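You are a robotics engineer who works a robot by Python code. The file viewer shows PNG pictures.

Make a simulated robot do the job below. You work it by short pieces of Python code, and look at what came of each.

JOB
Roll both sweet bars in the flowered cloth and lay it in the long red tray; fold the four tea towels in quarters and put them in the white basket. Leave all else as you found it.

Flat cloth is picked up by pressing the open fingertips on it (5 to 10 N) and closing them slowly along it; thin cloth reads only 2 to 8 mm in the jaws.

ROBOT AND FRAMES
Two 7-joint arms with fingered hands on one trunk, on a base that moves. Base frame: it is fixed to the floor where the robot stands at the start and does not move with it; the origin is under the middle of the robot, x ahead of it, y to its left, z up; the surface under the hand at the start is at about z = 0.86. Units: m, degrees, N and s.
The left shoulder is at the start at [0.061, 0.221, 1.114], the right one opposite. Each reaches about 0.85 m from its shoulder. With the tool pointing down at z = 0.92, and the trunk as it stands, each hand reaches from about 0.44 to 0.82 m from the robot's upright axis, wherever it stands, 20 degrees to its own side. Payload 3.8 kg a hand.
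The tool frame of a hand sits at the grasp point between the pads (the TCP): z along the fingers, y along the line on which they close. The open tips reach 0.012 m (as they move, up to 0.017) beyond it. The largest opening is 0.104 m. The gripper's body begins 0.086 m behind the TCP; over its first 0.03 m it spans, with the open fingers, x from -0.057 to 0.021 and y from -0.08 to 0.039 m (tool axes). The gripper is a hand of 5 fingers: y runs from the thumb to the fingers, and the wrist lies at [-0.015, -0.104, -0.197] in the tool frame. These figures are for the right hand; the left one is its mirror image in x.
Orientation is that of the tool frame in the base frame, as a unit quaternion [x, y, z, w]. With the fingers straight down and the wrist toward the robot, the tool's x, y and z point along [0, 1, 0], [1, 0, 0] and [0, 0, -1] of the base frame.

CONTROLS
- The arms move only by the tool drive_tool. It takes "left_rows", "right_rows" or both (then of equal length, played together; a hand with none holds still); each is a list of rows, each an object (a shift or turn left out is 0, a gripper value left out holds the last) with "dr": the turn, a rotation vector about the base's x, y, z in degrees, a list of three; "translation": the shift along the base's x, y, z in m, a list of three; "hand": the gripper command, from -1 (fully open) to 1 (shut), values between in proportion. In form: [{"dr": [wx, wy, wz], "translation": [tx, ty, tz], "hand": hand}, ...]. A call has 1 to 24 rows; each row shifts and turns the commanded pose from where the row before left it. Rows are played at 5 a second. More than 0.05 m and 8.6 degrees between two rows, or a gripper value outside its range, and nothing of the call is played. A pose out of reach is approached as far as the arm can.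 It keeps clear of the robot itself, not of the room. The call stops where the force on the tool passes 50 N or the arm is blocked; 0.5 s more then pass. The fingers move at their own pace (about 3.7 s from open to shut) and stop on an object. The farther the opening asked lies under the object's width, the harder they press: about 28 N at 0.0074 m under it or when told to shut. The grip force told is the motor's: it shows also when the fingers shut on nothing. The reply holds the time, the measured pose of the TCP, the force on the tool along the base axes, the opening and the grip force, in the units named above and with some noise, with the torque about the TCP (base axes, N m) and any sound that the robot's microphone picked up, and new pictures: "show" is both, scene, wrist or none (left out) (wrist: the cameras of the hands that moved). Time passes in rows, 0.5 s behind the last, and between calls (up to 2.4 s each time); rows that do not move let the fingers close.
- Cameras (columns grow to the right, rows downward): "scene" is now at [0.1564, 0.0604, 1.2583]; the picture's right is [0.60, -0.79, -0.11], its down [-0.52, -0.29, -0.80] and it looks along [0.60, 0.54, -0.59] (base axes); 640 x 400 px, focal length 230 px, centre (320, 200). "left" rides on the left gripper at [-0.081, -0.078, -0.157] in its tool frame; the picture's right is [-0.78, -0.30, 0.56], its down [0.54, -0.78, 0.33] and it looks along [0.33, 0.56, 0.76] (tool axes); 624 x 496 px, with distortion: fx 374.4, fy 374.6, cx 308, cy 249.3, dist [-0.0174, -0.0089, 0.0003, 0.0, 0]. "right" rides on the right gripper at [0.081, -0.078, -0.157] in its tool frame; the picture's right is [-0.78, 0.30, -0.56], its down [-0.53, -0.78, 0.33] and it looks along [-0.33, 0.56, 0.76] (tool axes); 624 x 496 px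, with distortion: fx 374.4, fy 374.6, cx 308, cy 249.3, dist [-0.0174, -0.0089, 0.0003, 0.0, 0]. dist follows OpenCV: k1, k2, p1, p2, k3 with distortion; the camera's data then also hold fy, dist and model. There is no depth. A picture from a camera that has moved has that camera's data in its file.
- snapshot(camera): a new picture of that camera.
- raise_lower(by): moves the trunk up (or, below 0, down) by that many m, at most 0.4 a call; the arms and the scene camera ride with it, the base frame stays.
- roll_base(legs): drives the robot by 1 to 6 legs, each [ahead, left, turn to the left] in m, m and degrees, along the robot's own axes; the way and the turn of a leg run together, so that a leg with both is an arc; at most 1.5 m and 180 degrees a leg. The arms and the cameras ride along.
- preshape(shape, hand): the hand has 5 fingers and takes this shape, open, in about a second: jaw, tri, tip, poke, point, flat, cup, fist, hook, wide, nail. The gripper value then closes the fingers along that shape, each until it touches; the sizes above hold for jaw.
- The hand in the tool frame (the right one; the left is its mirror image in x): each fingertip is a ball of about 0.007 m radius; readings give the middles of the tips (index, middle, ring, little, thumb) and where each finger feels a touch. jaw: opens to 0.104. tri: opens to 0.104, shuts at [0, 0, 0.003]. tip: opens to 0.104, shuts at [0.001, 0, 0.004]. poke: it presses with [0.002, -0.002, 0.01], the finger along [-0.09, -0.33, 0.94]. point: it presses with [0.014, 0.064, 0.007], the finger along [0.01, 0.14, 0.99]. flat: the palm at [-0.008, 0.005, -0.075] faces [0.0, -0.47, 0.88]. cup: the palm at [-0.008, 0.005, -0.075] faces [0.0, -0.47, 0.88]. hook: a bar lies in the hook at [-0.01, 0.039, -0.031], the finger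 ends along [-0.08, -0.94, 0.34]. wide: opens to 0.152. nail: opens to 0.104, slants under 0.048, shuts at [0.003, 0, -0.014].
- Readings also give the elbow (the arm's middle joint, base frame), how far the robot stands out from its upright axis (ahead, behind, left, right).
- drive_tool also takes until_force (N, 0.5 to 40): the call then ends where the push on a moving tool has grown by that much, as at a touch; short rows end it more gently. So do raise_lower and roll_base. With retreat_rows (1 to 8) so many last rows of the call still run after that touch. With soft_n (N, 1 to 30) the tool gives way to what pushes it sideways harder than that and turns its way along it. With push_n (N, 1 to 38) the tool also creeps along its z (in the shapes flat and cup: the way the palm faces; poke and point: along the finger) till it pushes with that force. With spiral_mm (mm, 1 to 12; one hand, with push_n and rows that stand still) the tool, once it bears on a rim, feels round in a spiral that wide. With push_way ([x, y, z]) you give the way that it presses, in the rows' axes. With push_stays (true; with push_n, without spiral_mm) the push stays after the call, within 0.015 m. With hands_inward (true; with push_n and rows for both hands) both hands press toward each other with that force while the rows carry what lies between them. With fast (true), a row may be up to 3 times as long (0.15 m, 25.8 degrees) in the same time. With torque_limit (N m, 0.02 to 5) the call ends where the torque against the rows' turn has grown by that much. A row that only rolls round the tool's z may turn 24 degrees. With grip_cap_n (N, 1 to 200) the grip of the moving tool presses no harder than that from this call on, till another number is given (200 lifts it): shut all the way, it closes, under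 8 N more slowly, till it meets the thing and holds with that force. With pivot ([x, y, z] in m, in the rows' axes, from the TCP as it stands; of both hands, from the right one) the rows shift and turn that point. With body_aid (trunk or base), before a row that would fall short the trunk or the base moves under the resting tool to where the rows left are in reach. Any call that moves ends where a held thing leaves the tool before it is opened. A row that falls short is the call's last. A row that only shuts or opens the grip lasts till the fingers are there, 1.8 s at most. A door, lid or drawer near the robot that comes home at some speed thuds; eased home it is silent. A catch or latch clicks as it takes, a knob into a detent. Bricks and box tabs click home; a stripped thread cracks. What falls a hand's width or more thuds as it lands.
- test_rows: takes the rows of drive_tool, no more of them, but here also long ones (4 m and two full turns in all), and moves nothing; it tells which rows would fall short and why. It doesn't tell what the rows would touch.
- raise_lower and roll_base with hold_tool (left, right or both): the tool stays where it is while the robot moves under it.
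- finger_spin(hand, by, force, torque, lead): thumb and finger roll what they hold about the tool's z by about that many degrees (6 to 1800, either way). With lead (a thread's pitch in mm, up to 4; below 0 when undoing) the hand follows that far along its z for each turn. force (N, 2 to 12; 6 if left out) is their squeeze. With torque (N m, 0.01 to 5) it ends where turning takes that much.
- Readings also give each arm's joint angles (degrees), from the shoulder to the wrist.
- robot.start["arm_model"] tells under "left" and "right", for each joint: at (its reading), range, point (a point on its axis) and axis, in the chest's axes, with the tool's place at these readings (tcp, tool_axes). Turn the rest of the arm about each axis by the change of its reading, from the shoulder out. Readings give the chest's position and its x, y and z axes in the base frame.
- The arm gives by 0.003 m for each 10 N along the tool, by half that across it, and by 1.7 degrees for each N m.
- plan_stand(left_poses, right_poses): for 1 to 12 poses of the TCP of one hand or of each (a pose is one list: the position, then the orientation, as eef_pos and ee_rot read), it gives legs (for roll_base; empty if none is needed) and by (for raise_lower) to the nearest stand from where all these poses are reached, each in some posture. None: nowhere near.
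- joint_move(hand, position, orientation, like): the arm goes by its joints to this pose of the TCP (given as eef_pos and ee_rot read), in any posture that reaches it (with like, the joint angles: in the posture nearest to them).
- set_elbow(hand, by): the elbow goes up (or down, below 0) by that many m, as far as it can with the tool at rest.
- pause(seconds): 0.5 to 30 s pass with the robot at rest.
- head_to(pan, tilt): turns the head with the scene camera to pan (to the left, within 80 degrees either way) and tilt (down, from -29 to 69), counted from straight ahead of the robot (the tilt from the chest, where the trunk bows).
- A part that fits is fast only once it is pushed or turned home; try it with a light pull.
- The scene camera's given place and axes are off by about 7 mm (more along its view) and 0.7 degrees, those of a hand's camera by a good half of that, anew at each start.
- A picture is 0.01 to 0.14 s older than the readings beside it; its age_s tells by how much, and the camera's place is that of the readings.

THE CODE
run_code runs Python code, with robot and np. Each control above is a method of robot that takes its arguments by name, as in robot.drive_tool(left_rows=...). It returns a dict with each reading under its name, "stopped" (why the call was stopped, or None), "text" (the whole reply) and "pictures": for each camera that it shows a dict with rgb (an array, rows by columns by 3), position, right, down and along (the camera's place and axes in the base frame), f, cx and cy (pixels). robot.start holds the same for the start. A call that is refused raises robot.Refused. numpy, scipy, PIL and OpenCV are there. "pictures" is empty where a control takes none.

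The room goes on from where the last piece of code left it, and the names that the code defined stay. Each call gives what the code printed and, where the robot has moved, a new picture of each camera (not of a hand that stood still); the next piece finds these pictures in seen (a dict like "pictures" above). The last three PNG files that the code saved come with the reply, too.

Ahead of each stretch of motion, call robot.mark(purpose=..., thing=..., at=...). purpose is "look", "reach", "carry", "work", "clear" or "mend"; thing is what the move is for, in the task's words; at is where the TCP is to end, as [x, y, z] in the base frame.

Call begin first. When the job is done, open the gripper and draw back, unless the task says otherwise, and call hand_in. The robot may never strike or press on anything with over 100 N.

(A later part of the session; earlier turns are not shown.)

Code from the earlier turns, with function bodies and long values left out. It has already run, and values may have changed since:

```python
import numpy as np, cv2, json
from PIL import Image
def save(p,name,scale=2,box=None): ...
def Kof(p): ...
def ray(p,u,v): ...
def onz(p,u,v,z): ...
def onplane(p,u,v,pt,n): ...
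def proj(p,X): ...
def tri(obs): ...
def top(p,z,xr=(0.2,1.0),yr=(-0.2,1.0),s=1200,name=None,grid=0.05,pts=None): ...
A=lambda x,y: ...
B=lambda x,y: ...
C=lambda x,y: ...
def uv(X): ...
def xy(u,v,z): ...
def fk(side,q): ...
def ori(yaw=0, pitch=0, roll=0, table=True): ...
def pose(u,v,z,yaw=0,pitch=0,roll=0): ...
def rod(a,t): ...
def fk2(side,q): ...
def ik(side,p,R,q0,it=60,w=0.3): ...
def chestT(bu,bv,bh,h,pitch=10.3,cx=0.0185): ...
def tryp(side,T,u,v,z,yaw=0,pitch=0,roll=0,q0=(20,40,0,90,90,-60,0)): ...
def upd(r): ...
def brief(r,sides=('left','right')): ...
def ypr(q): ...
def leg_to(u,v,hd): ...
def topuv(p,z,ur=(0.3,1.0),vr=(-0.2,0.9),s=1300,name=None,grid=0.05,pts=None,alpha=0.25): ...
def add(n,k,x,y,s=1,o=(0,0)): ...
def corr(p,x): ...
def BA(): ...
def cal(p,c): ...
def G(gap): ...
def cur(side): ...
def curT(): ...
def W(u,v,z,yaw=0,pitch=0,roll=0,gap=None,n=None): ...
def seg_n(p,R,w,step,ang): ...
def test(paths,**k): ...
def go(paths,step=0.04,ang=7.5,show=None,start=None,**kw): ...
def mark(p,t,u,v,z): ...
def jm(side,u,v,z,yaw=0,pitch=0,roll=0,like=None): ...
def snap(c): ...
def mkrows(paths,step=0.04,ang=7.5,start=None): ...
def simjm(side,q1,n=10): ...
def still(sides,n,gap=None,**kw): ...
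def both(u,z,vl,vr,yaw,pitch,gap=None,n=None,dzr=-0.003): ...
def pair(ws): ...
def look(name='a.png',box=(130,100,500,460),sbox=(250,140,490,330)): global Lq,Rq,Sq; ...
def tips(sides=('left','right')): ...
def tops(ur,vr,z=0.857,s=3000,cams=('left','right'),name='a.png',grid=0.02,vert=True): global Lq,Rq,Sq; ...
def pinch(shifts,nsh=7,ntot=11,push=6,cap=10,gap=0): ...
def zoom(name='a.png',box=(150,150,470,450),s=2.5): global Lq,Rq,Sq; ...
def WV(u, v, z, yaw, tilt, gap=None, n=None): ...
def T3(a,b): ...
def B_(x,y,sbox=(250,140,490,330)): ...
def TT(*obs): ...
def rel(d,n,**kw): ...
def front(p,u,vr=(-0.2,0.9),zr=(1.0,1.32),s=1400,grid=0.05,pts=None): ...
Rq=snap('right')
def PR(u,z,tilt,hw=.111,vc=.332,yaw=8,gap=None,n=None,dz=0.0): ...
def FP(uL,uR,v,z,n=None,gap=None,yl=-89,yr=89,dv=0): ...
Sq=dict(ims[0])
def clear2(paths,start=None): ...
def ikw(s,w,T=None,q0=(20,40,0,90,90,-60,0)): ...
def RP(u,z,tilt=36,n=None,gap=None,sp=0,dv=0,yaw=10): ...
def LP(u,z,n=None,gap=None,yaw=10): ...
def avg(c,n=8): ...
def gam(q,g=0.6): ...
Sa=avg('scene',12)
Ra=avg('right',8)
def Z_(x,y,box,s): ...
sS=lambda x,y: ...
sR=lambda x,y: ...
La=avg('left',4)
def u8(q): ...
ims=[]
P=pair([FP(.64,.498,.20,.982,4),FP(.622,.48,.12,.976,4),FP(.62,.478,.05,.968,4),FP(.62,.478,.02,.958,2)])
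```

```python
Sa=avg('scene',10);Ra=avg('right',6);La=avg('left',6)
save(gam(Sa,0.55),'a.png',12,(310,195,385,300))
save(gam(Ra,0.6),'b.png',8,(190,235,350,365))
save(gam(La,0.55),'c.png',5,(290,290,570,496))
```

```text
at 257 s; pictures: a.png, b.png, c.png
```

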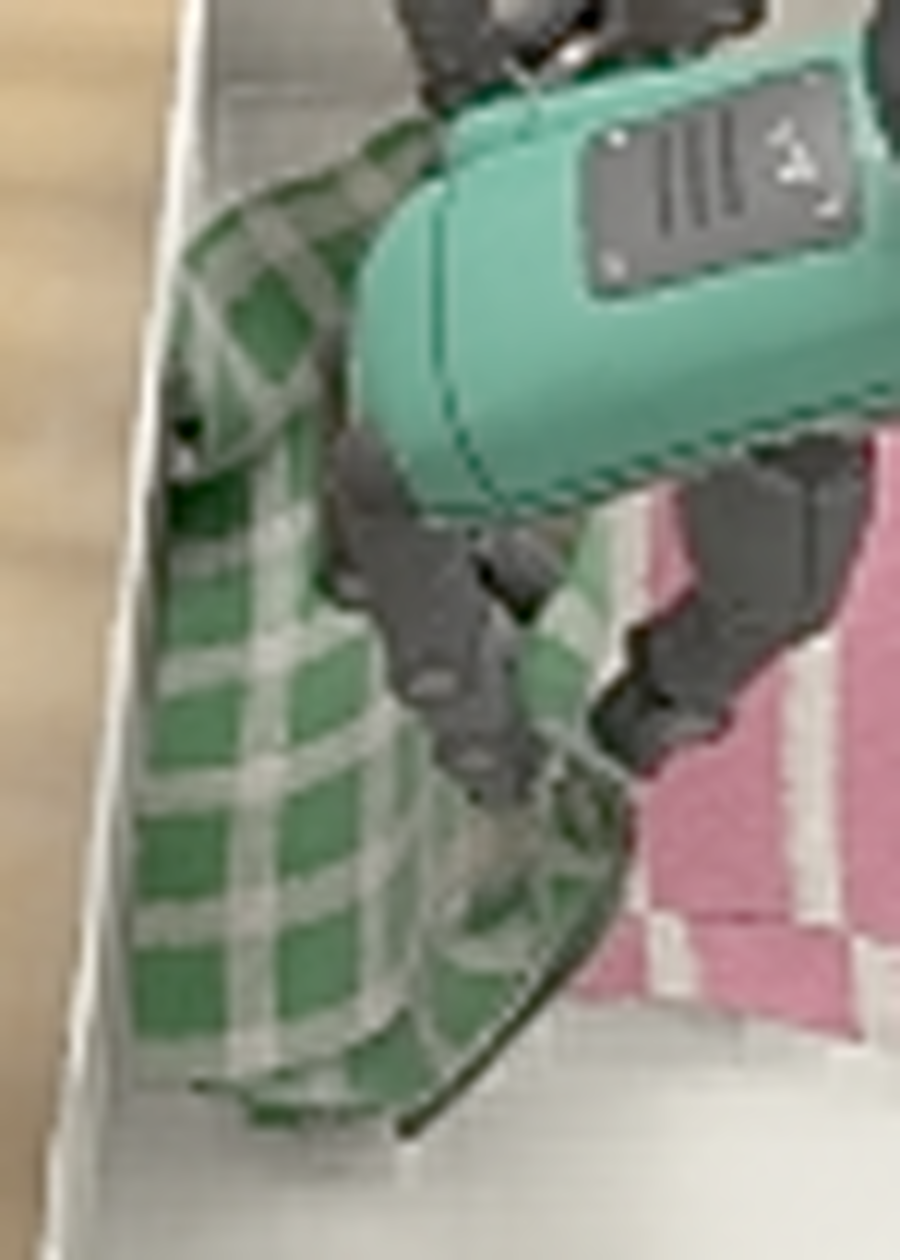

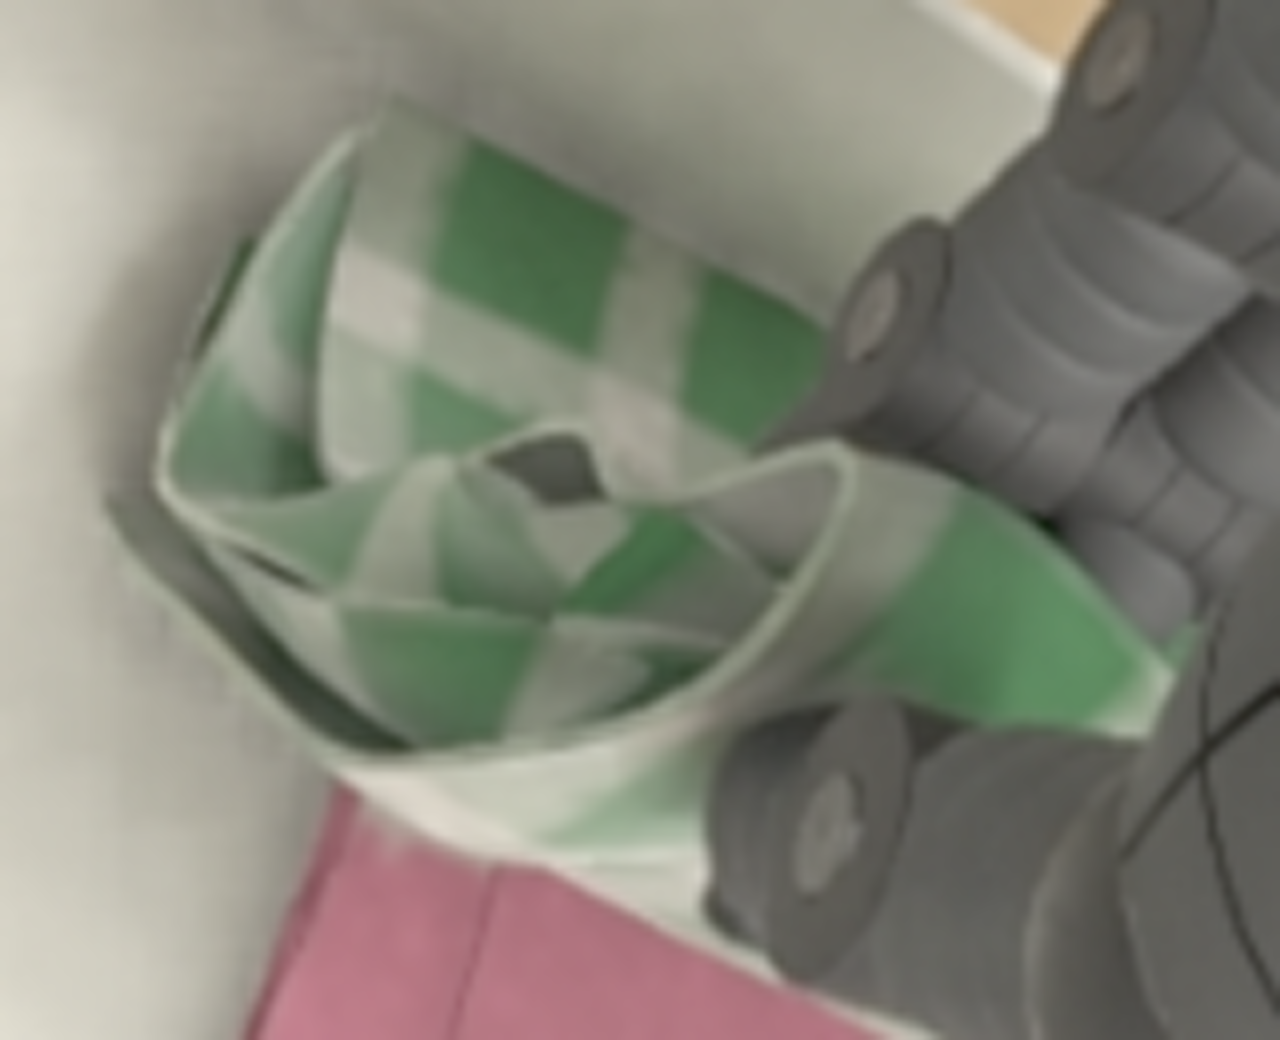

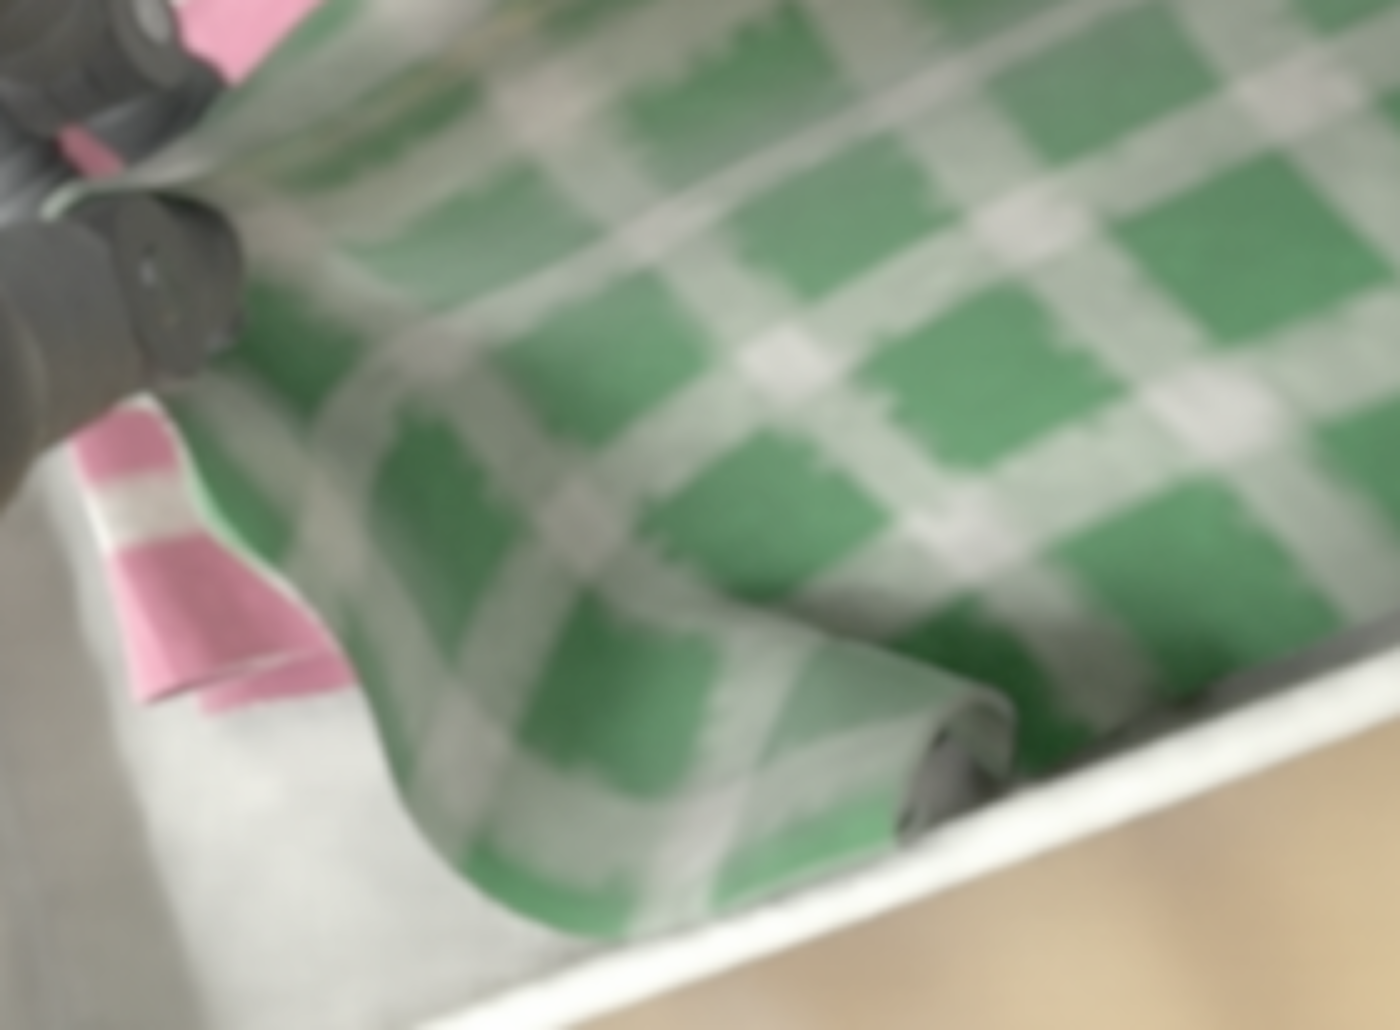

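```python
P=pair([FP(.62,.478,-.015,.935,3),FP(.62,.478,-.045,.91,3),FP(.62,.478,-.066,.899,3)])
r=go(P)
look(sbox=(280,160,460,310))
```

```text
t=258.9 stopped=None base=[0.097 0.057 0.1  ] chest=[0.086 0.055 1.224]
 l uvz=[ 0.6199 -0.0663  0.8989] ypr=[-89.1   0.1  -0.2] F=[-0.7  0.6  0. ] gap=0.0000 g=9.9 q=[ 78   5 -86  56 102 -56 -48]
 r uvz=[ 0.4774 -0.0662  0.8989] ypr=[88.7 -0.2  0. ] F=[ 0.5 -0.   0.2] gap=0.0000 g=9.7 q=[ 74  63 -89 115 101 -51 -47]
  # left joints allow a turn about the tool's z of: [20.0, -100.0]
  # right joints allow a turn about the tool's z of: [170.0, -160.0]
at 259 s; pictures: scene, right, left, a.png, b.png
```

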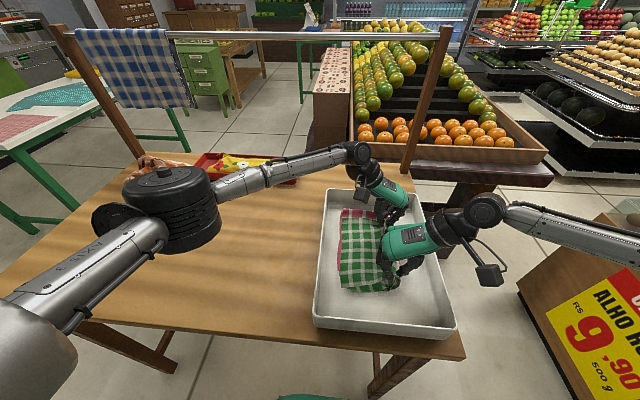

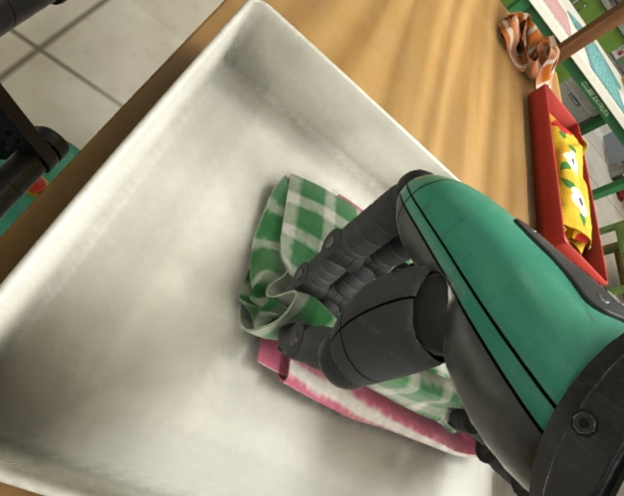

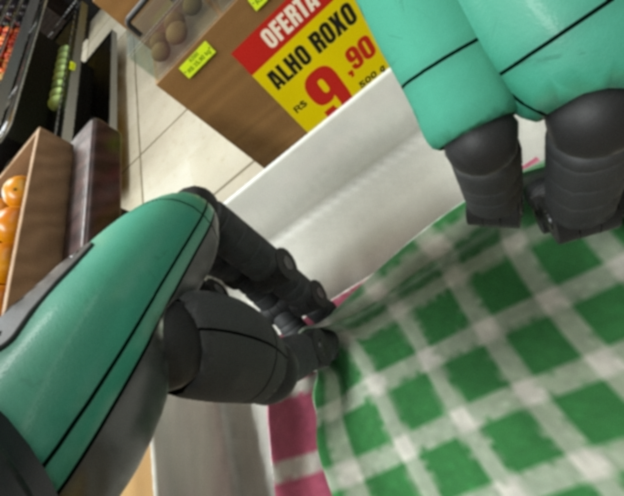

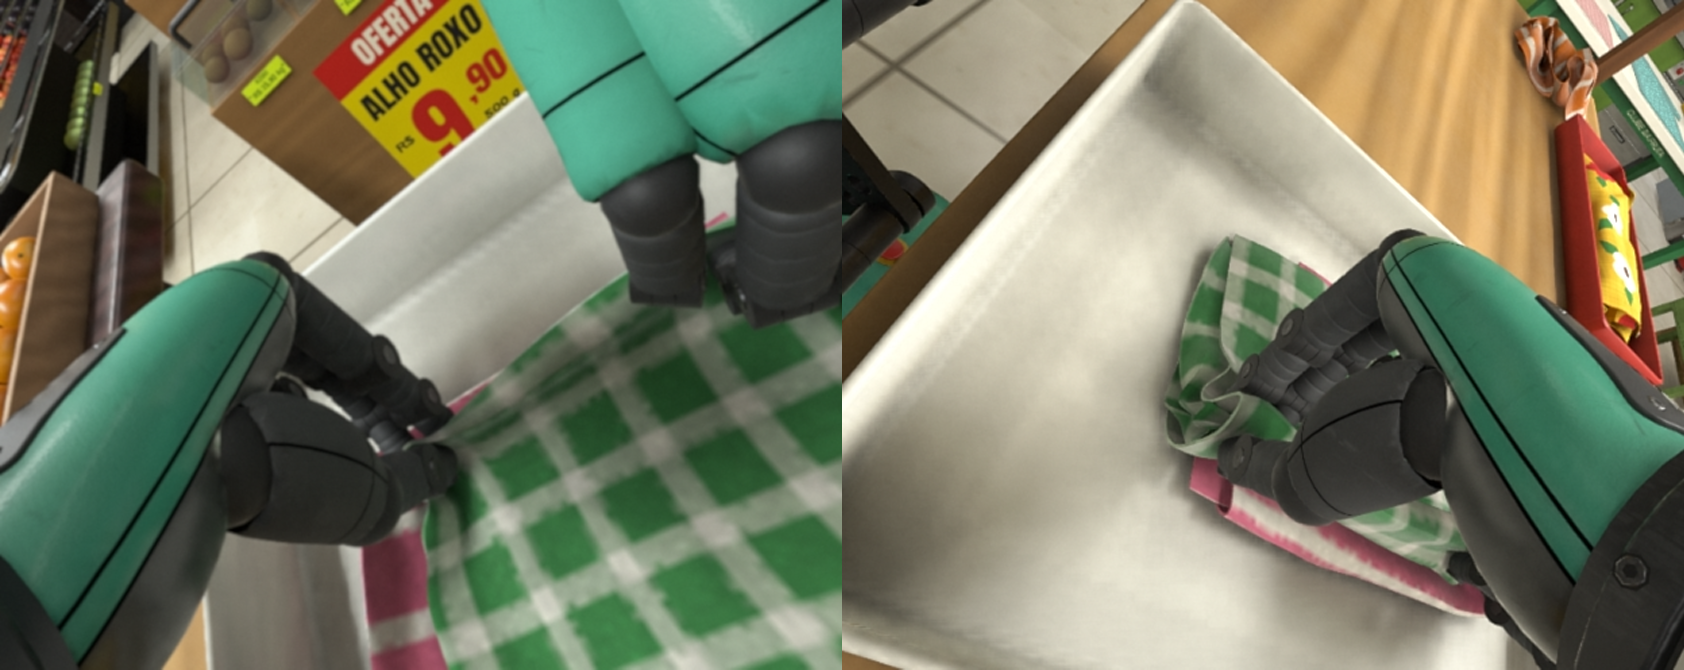

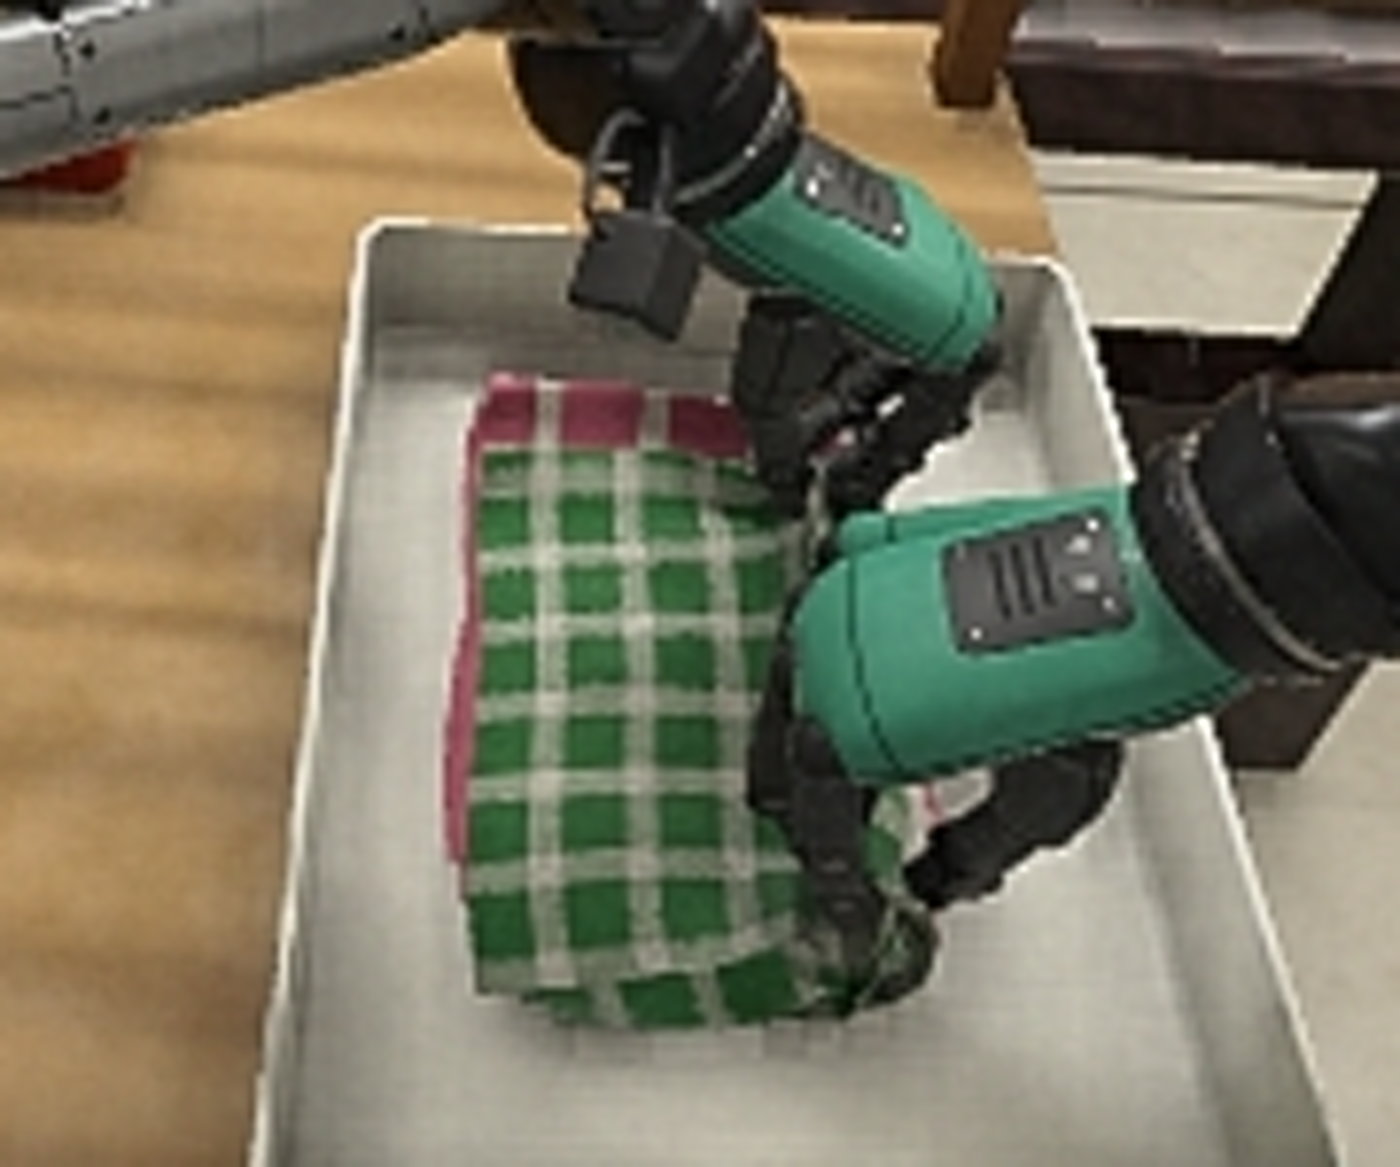

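```python
mark('clear','green tea towel',.62,-.082,.945)
P=pair([FP(.62,.478,-.074,.897,4,gap=.026),FP(.62,.478,-.084,.945,3)])
P['left']+=[WV(.66,.07,1.07,-50,8,gap=.045),WV(.75,.176,1.23,-10,26)]
P['right']+=[WV(.56,-.085,1.07,50,8,gap=.045),WV(.75,-.028,1.23,10,26)]
clear2(P)
r=go({s:P[s][:2] for s in P})
mark('reach','blue tea towel',.877,.763,1.295)
r=go({s:P[s][2:] for s in P})
Sa=avg('scene',8)
save(u8(Sa),'b.png',8,(300,175,470,345))
topuv(u8(Sa),0.878,(0.35,0.76),(-0.2,0.15),2000,'c.png',0.02);
```

```text
clearance [0.047 0.047 0.047 0.046 0.046 0.046 0.046 0.057 0.054 0.056 0.066 0.081 0.101 0.105 0.111 0.093 0.074 0.055 0.037 0.02 ]
t=260.9 stopped=None base=[0.097 0.057 0.1  ] chest=[0.087 0.055 1.223]
 l uvz=[ 0.6197 -0.0843  0.9452] ypr=[-89.1  -0.   -0.2] F=[ 0.1  0.3 -0.3] gap=0.0267 g=0.2 q=[ 83   3 -86  57 104 -58 -44]
 r uvz=[ 0.4774 -0.0839  0.9448] ypr=[89.2  0.4 -0.2] F=[-0.1 -0.2 -0.1] gap=0.0276 g=0.1 q=[ 77  67 -84 118 106 -56 -48]
  # left joints allow a turn about the tool's z of: [20.0, -100.0]
  # right joints allow a turn about the tool's z of: [180.0, -160.0]
t=264.0 stopped=None base=[0.097 0.057 0.1  ] chest=[0.086 0.054 1.224]
 l uvz=[0.7497 0.1758 1.2299] ypr=[-10.7  25.3   4.7] F=[-0.1  0.3  0.2] gap=0.0442 g=0.0 q=[110  40 -88  92  55 -60  50]
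 r uvz=[ 0.7511 -0.0289  1.2309] ypr=[10.8 25.5 -4.9] F=[ 0.2 -1.3  0.8] gap=0.0444 g=0.0 q=[103  35 -79  90  49 -66  50]
  # left joints allow a turn about the tool's z of: [100.0, -110.0]
  # right joints allow a turn about the tool's z of: [110.0, -100.0]
at 264 s; pictures: scene, right, left, b.png, c.png
```

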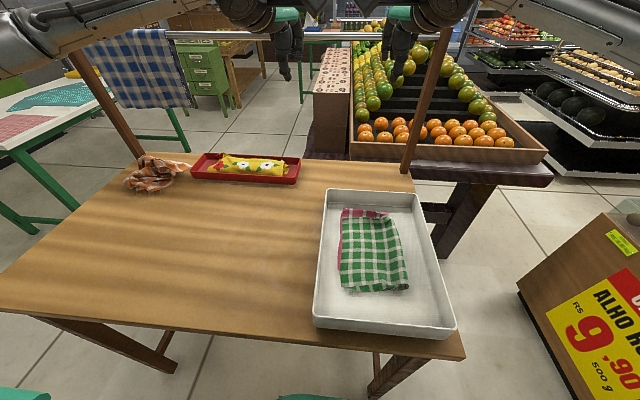

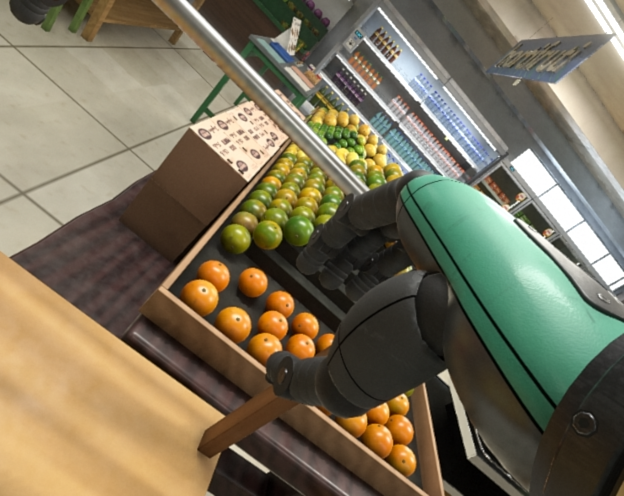

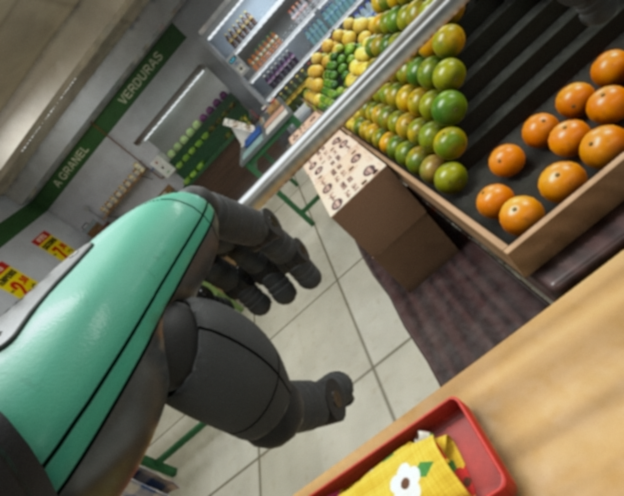

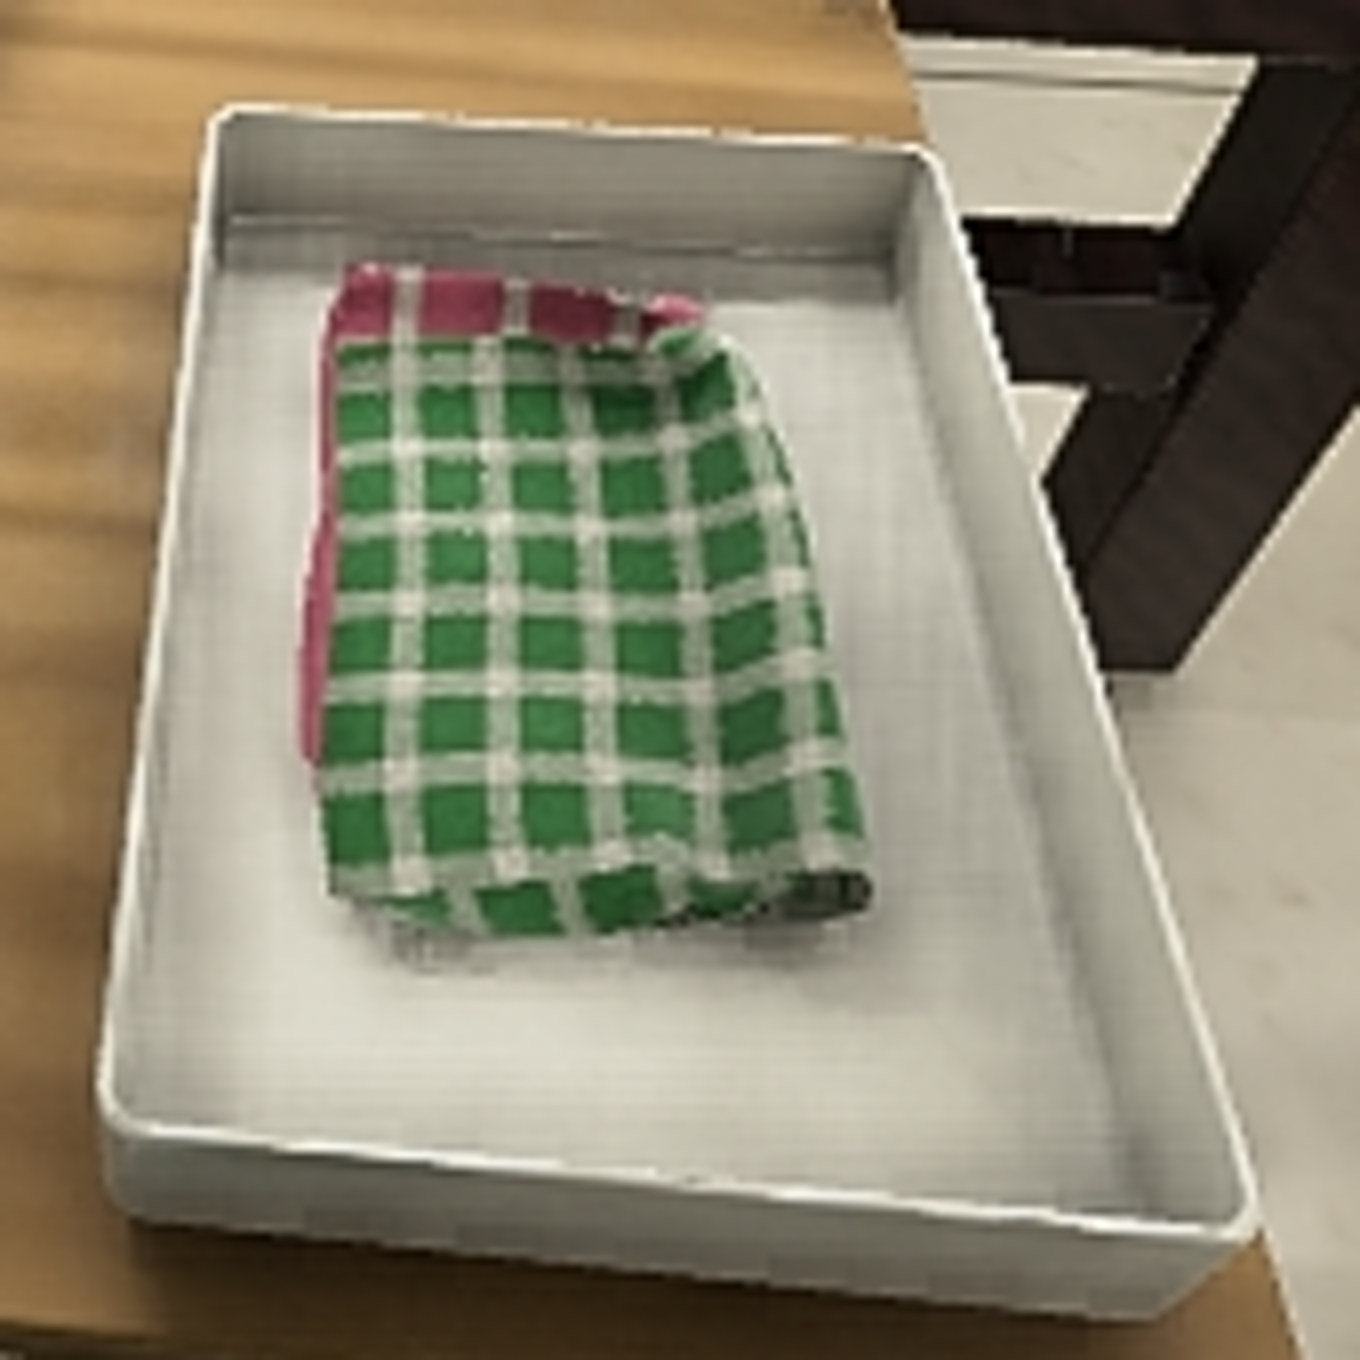

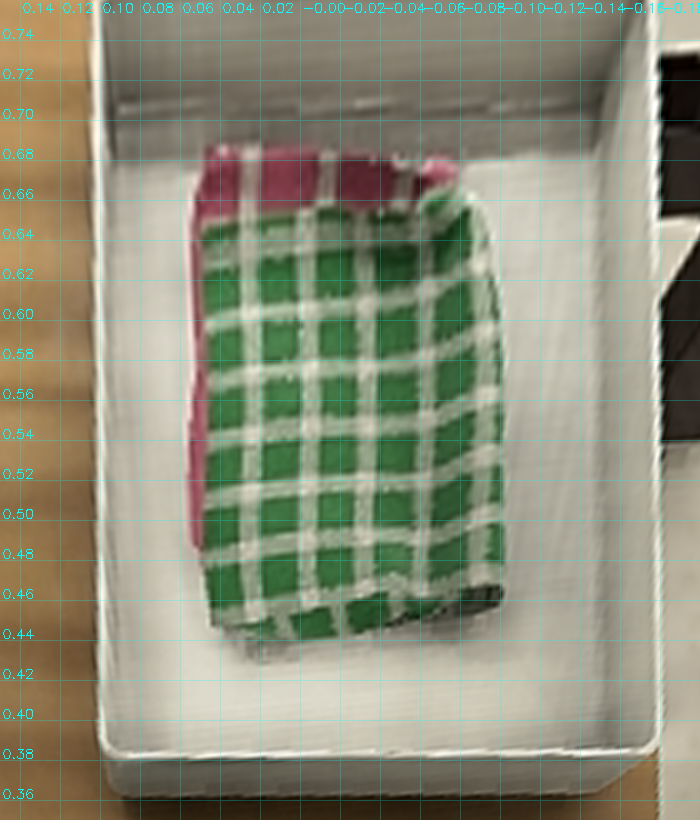

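```python
leg=leg_to(0.095,0.645,0); print(leg)
r=brief(robot.roll_base(legs=[leg]))
Sa=avg('scene',8); Lq=snap('left');Rq=snap('right')
Image.fromarray(np.hstack([front(u8(Sa),0.893,(0.48,0.9),(1.0,1.32),s=2200,grid=0.02)])).save('a.png')
save(u8(Sa),'b.png',10,(250,120,390,220))
```

```text
[-0.0013246091336534679, 0.5880093367977498, -0.09999999999999964]
t=268.2 stopped=None base=[ 0.098  0.649 -0.8  ] chest=[0.088 0.652 1.224]
 l uvz=[0.7533 0.7621 1.2299] ypr=[-11.8  25.3   4.8] F=[-0.3  0.4  0.1] gap=0.0442 g=0.0 q=[110  40 -88  92  55 -60  50]
 r uvz=[0.7508 0.5575 1.2309] ypr=[ 9.9 25.5 -5. ] F=[ 0.3 -1.3  0.6] gap=0.0444 g=0.0 q=[103  35 -79  90  49 -66  50]
at 268 s; pictures: scene, right, left, a.png, b.png
```

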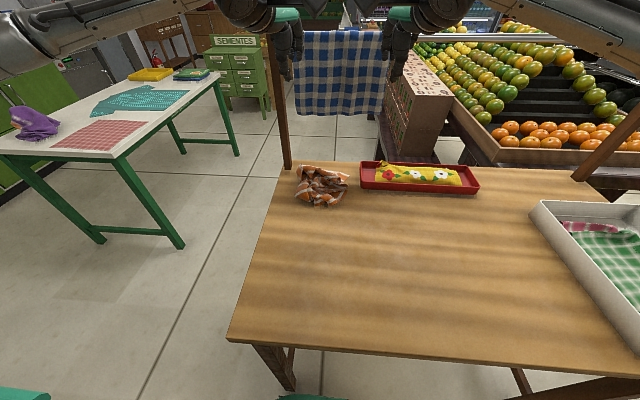

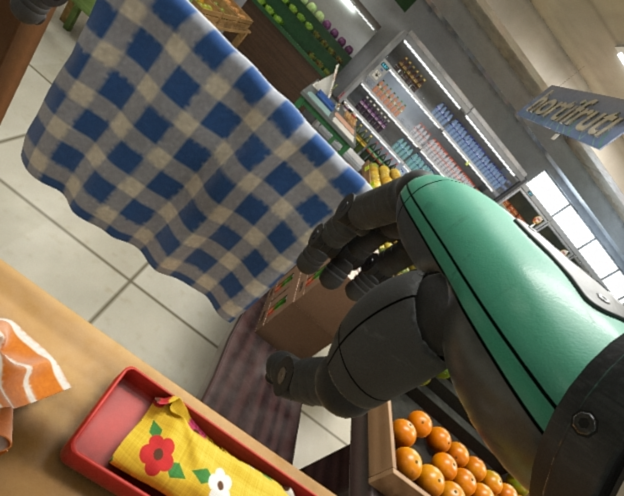

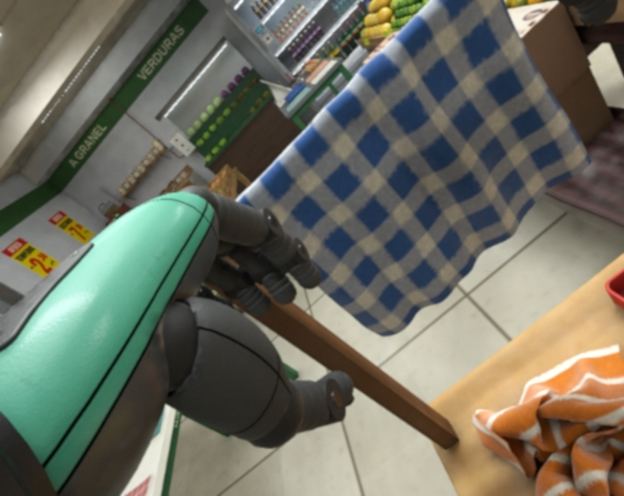

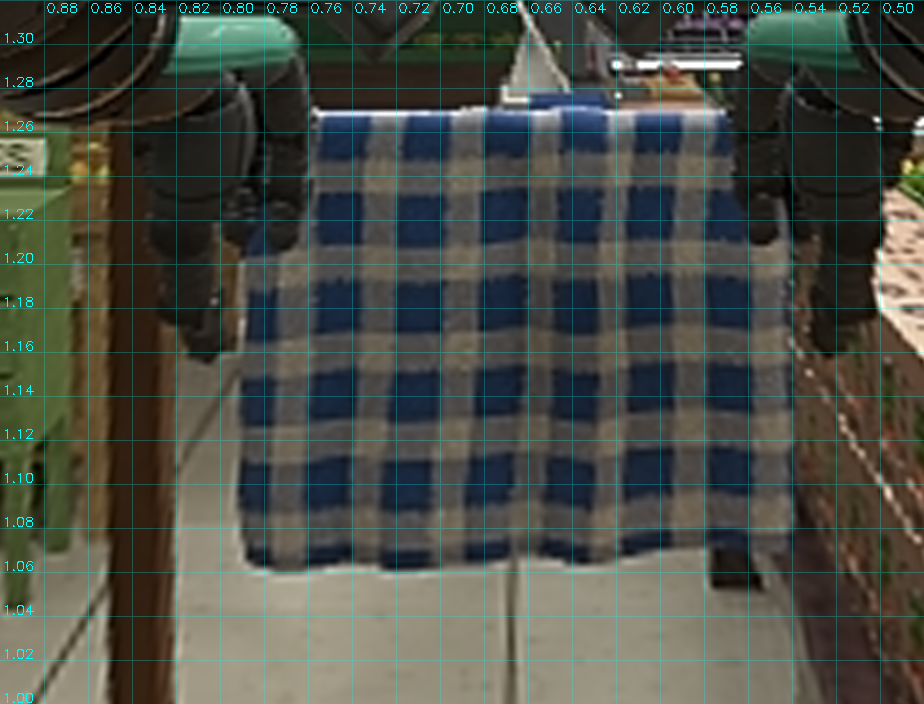

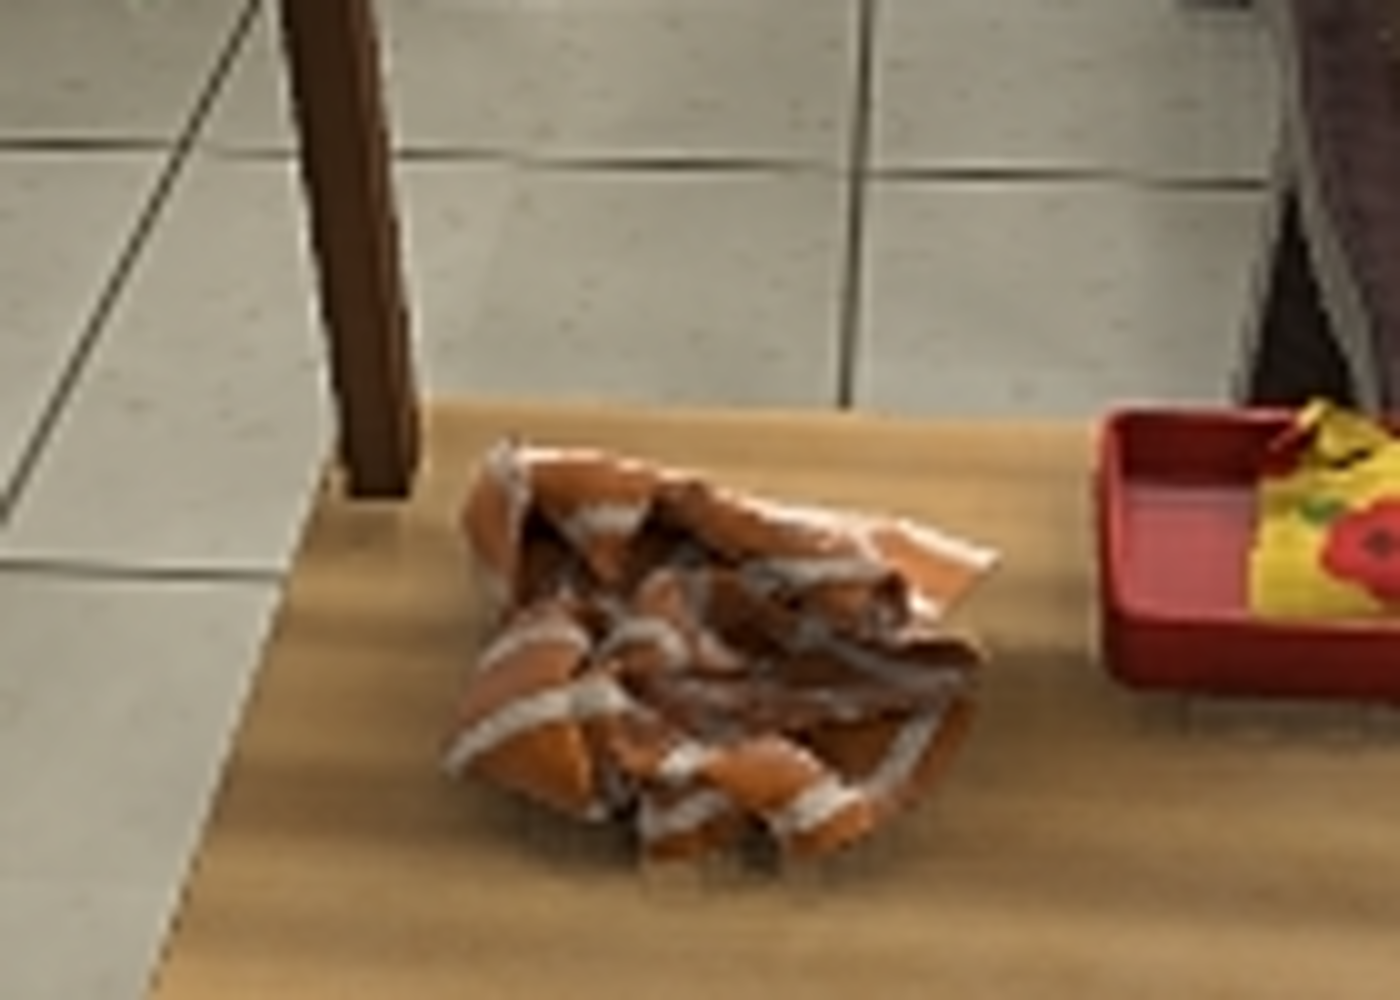

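```python
ORG0=dict(S=Sa,L=avg('left',5),R=avg('right',5))
Image.fromarray(np.hstack([front(u8(p),0.893,(0.50,0.87),(1.03,1.30),s=2200,grid=0.02) for p in (ORG0['L'],ORG0['R'])])).save('a.png')
```

```text
at 268 s; pictures: a.png
```

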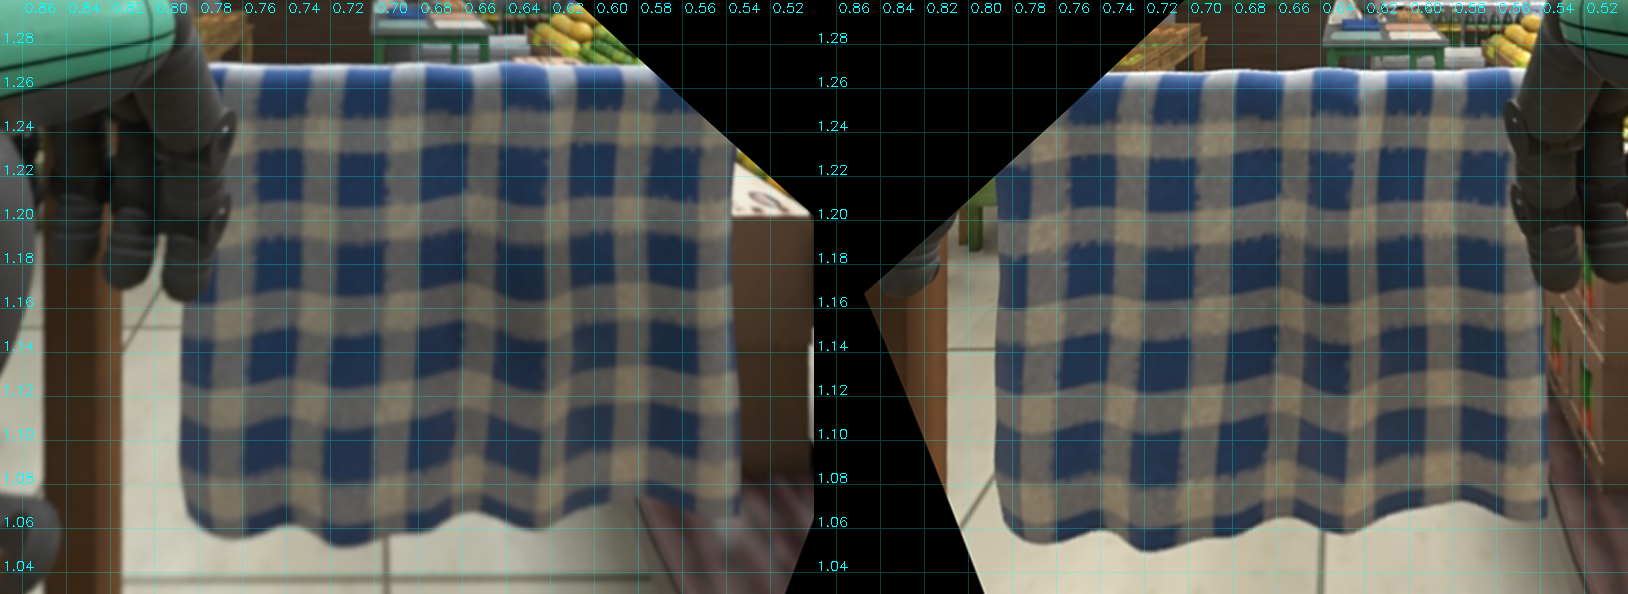

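```python
save(gam(Sq,0.7),'a.png',12,(130,20,210,120))
Image.fromarray(np.hstack([front(gam(Sq,.7),u,(0.48,0.64),(1.02,1.30),s=3000,grid=0.02) for u in (0.893,0.915)])).save('b.png')
```

```text
at 268 s; pictures: a.png, b.png
```

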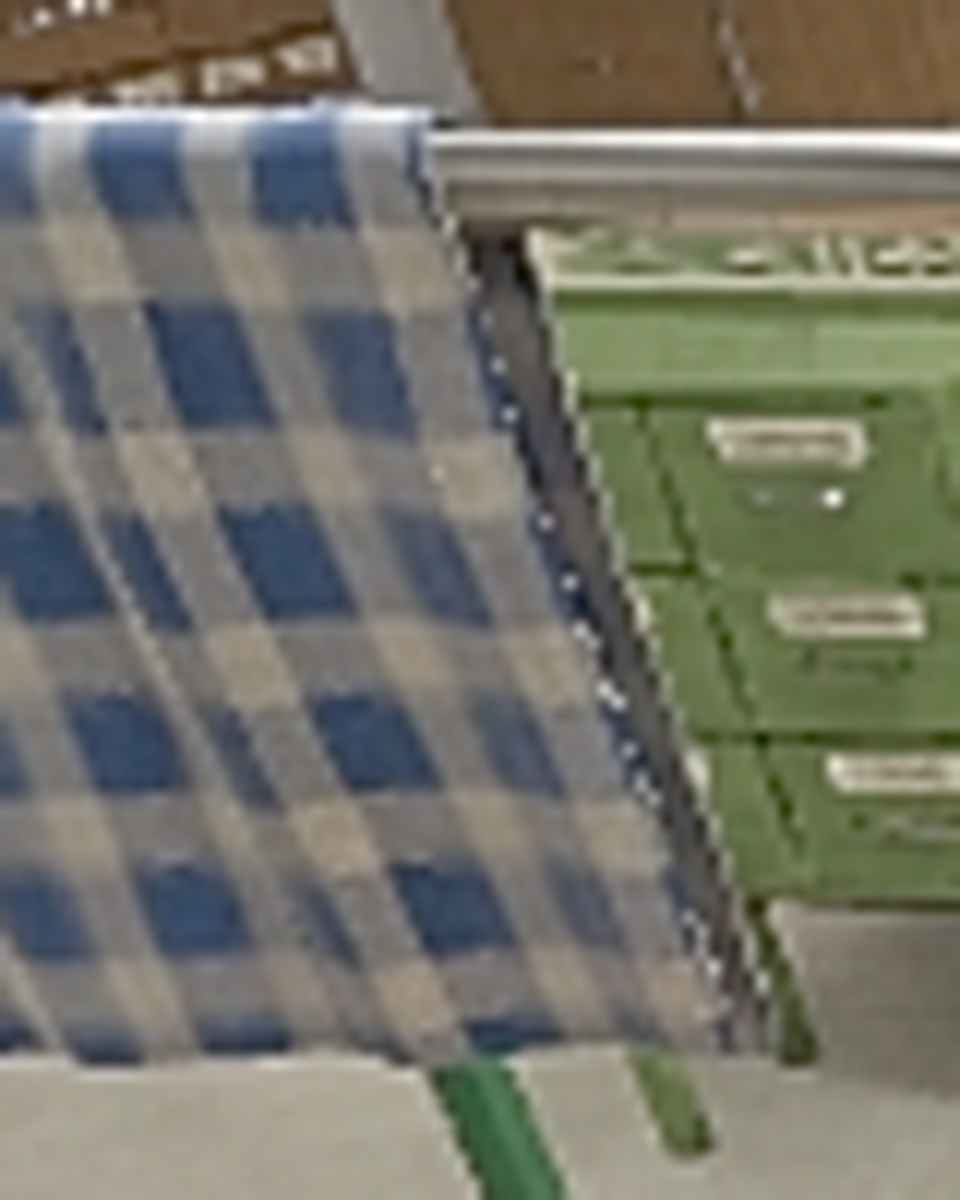

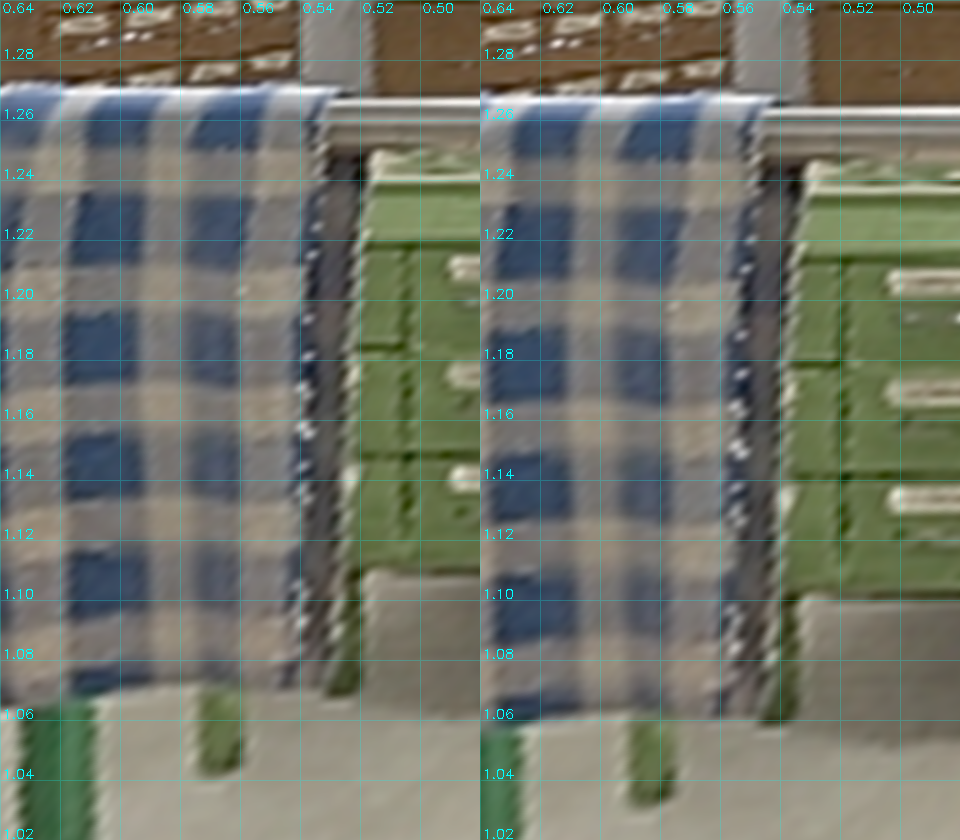

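```python
vL,vR=.761,.561
P=pair([RP(.81,1.293,30),RP(.882,1.297,31,n=3),RP(.9008,1.2615,31,n=5)])
clear2(P); r=test(P)
```

```text
clearance [0.017 0.016 0.016 0.016 0.016 0.016 0.016 0.016 0.016 0.016 0.016]
11 rows: every row is in reach
left fingertips at the last pose, as now bent (base frame): [[0.757, 0.92, 1.273], [0.756, 0.937, 1.274], [0.754, 0.952, 1.279], [0.748, 0.966, 1.293], [0.705, 0.926, 1.244]]
right fingertips at the last pose, as now bent (base frame): [[0.793, 0.746, 1.272], [0.799, 0.73, 1.273], [0.803, 0.714, 1.279], [0.804, 0.699, 1.291], [0.748, 0.72, 1.243]]
at 268 s; pictures: scene
```

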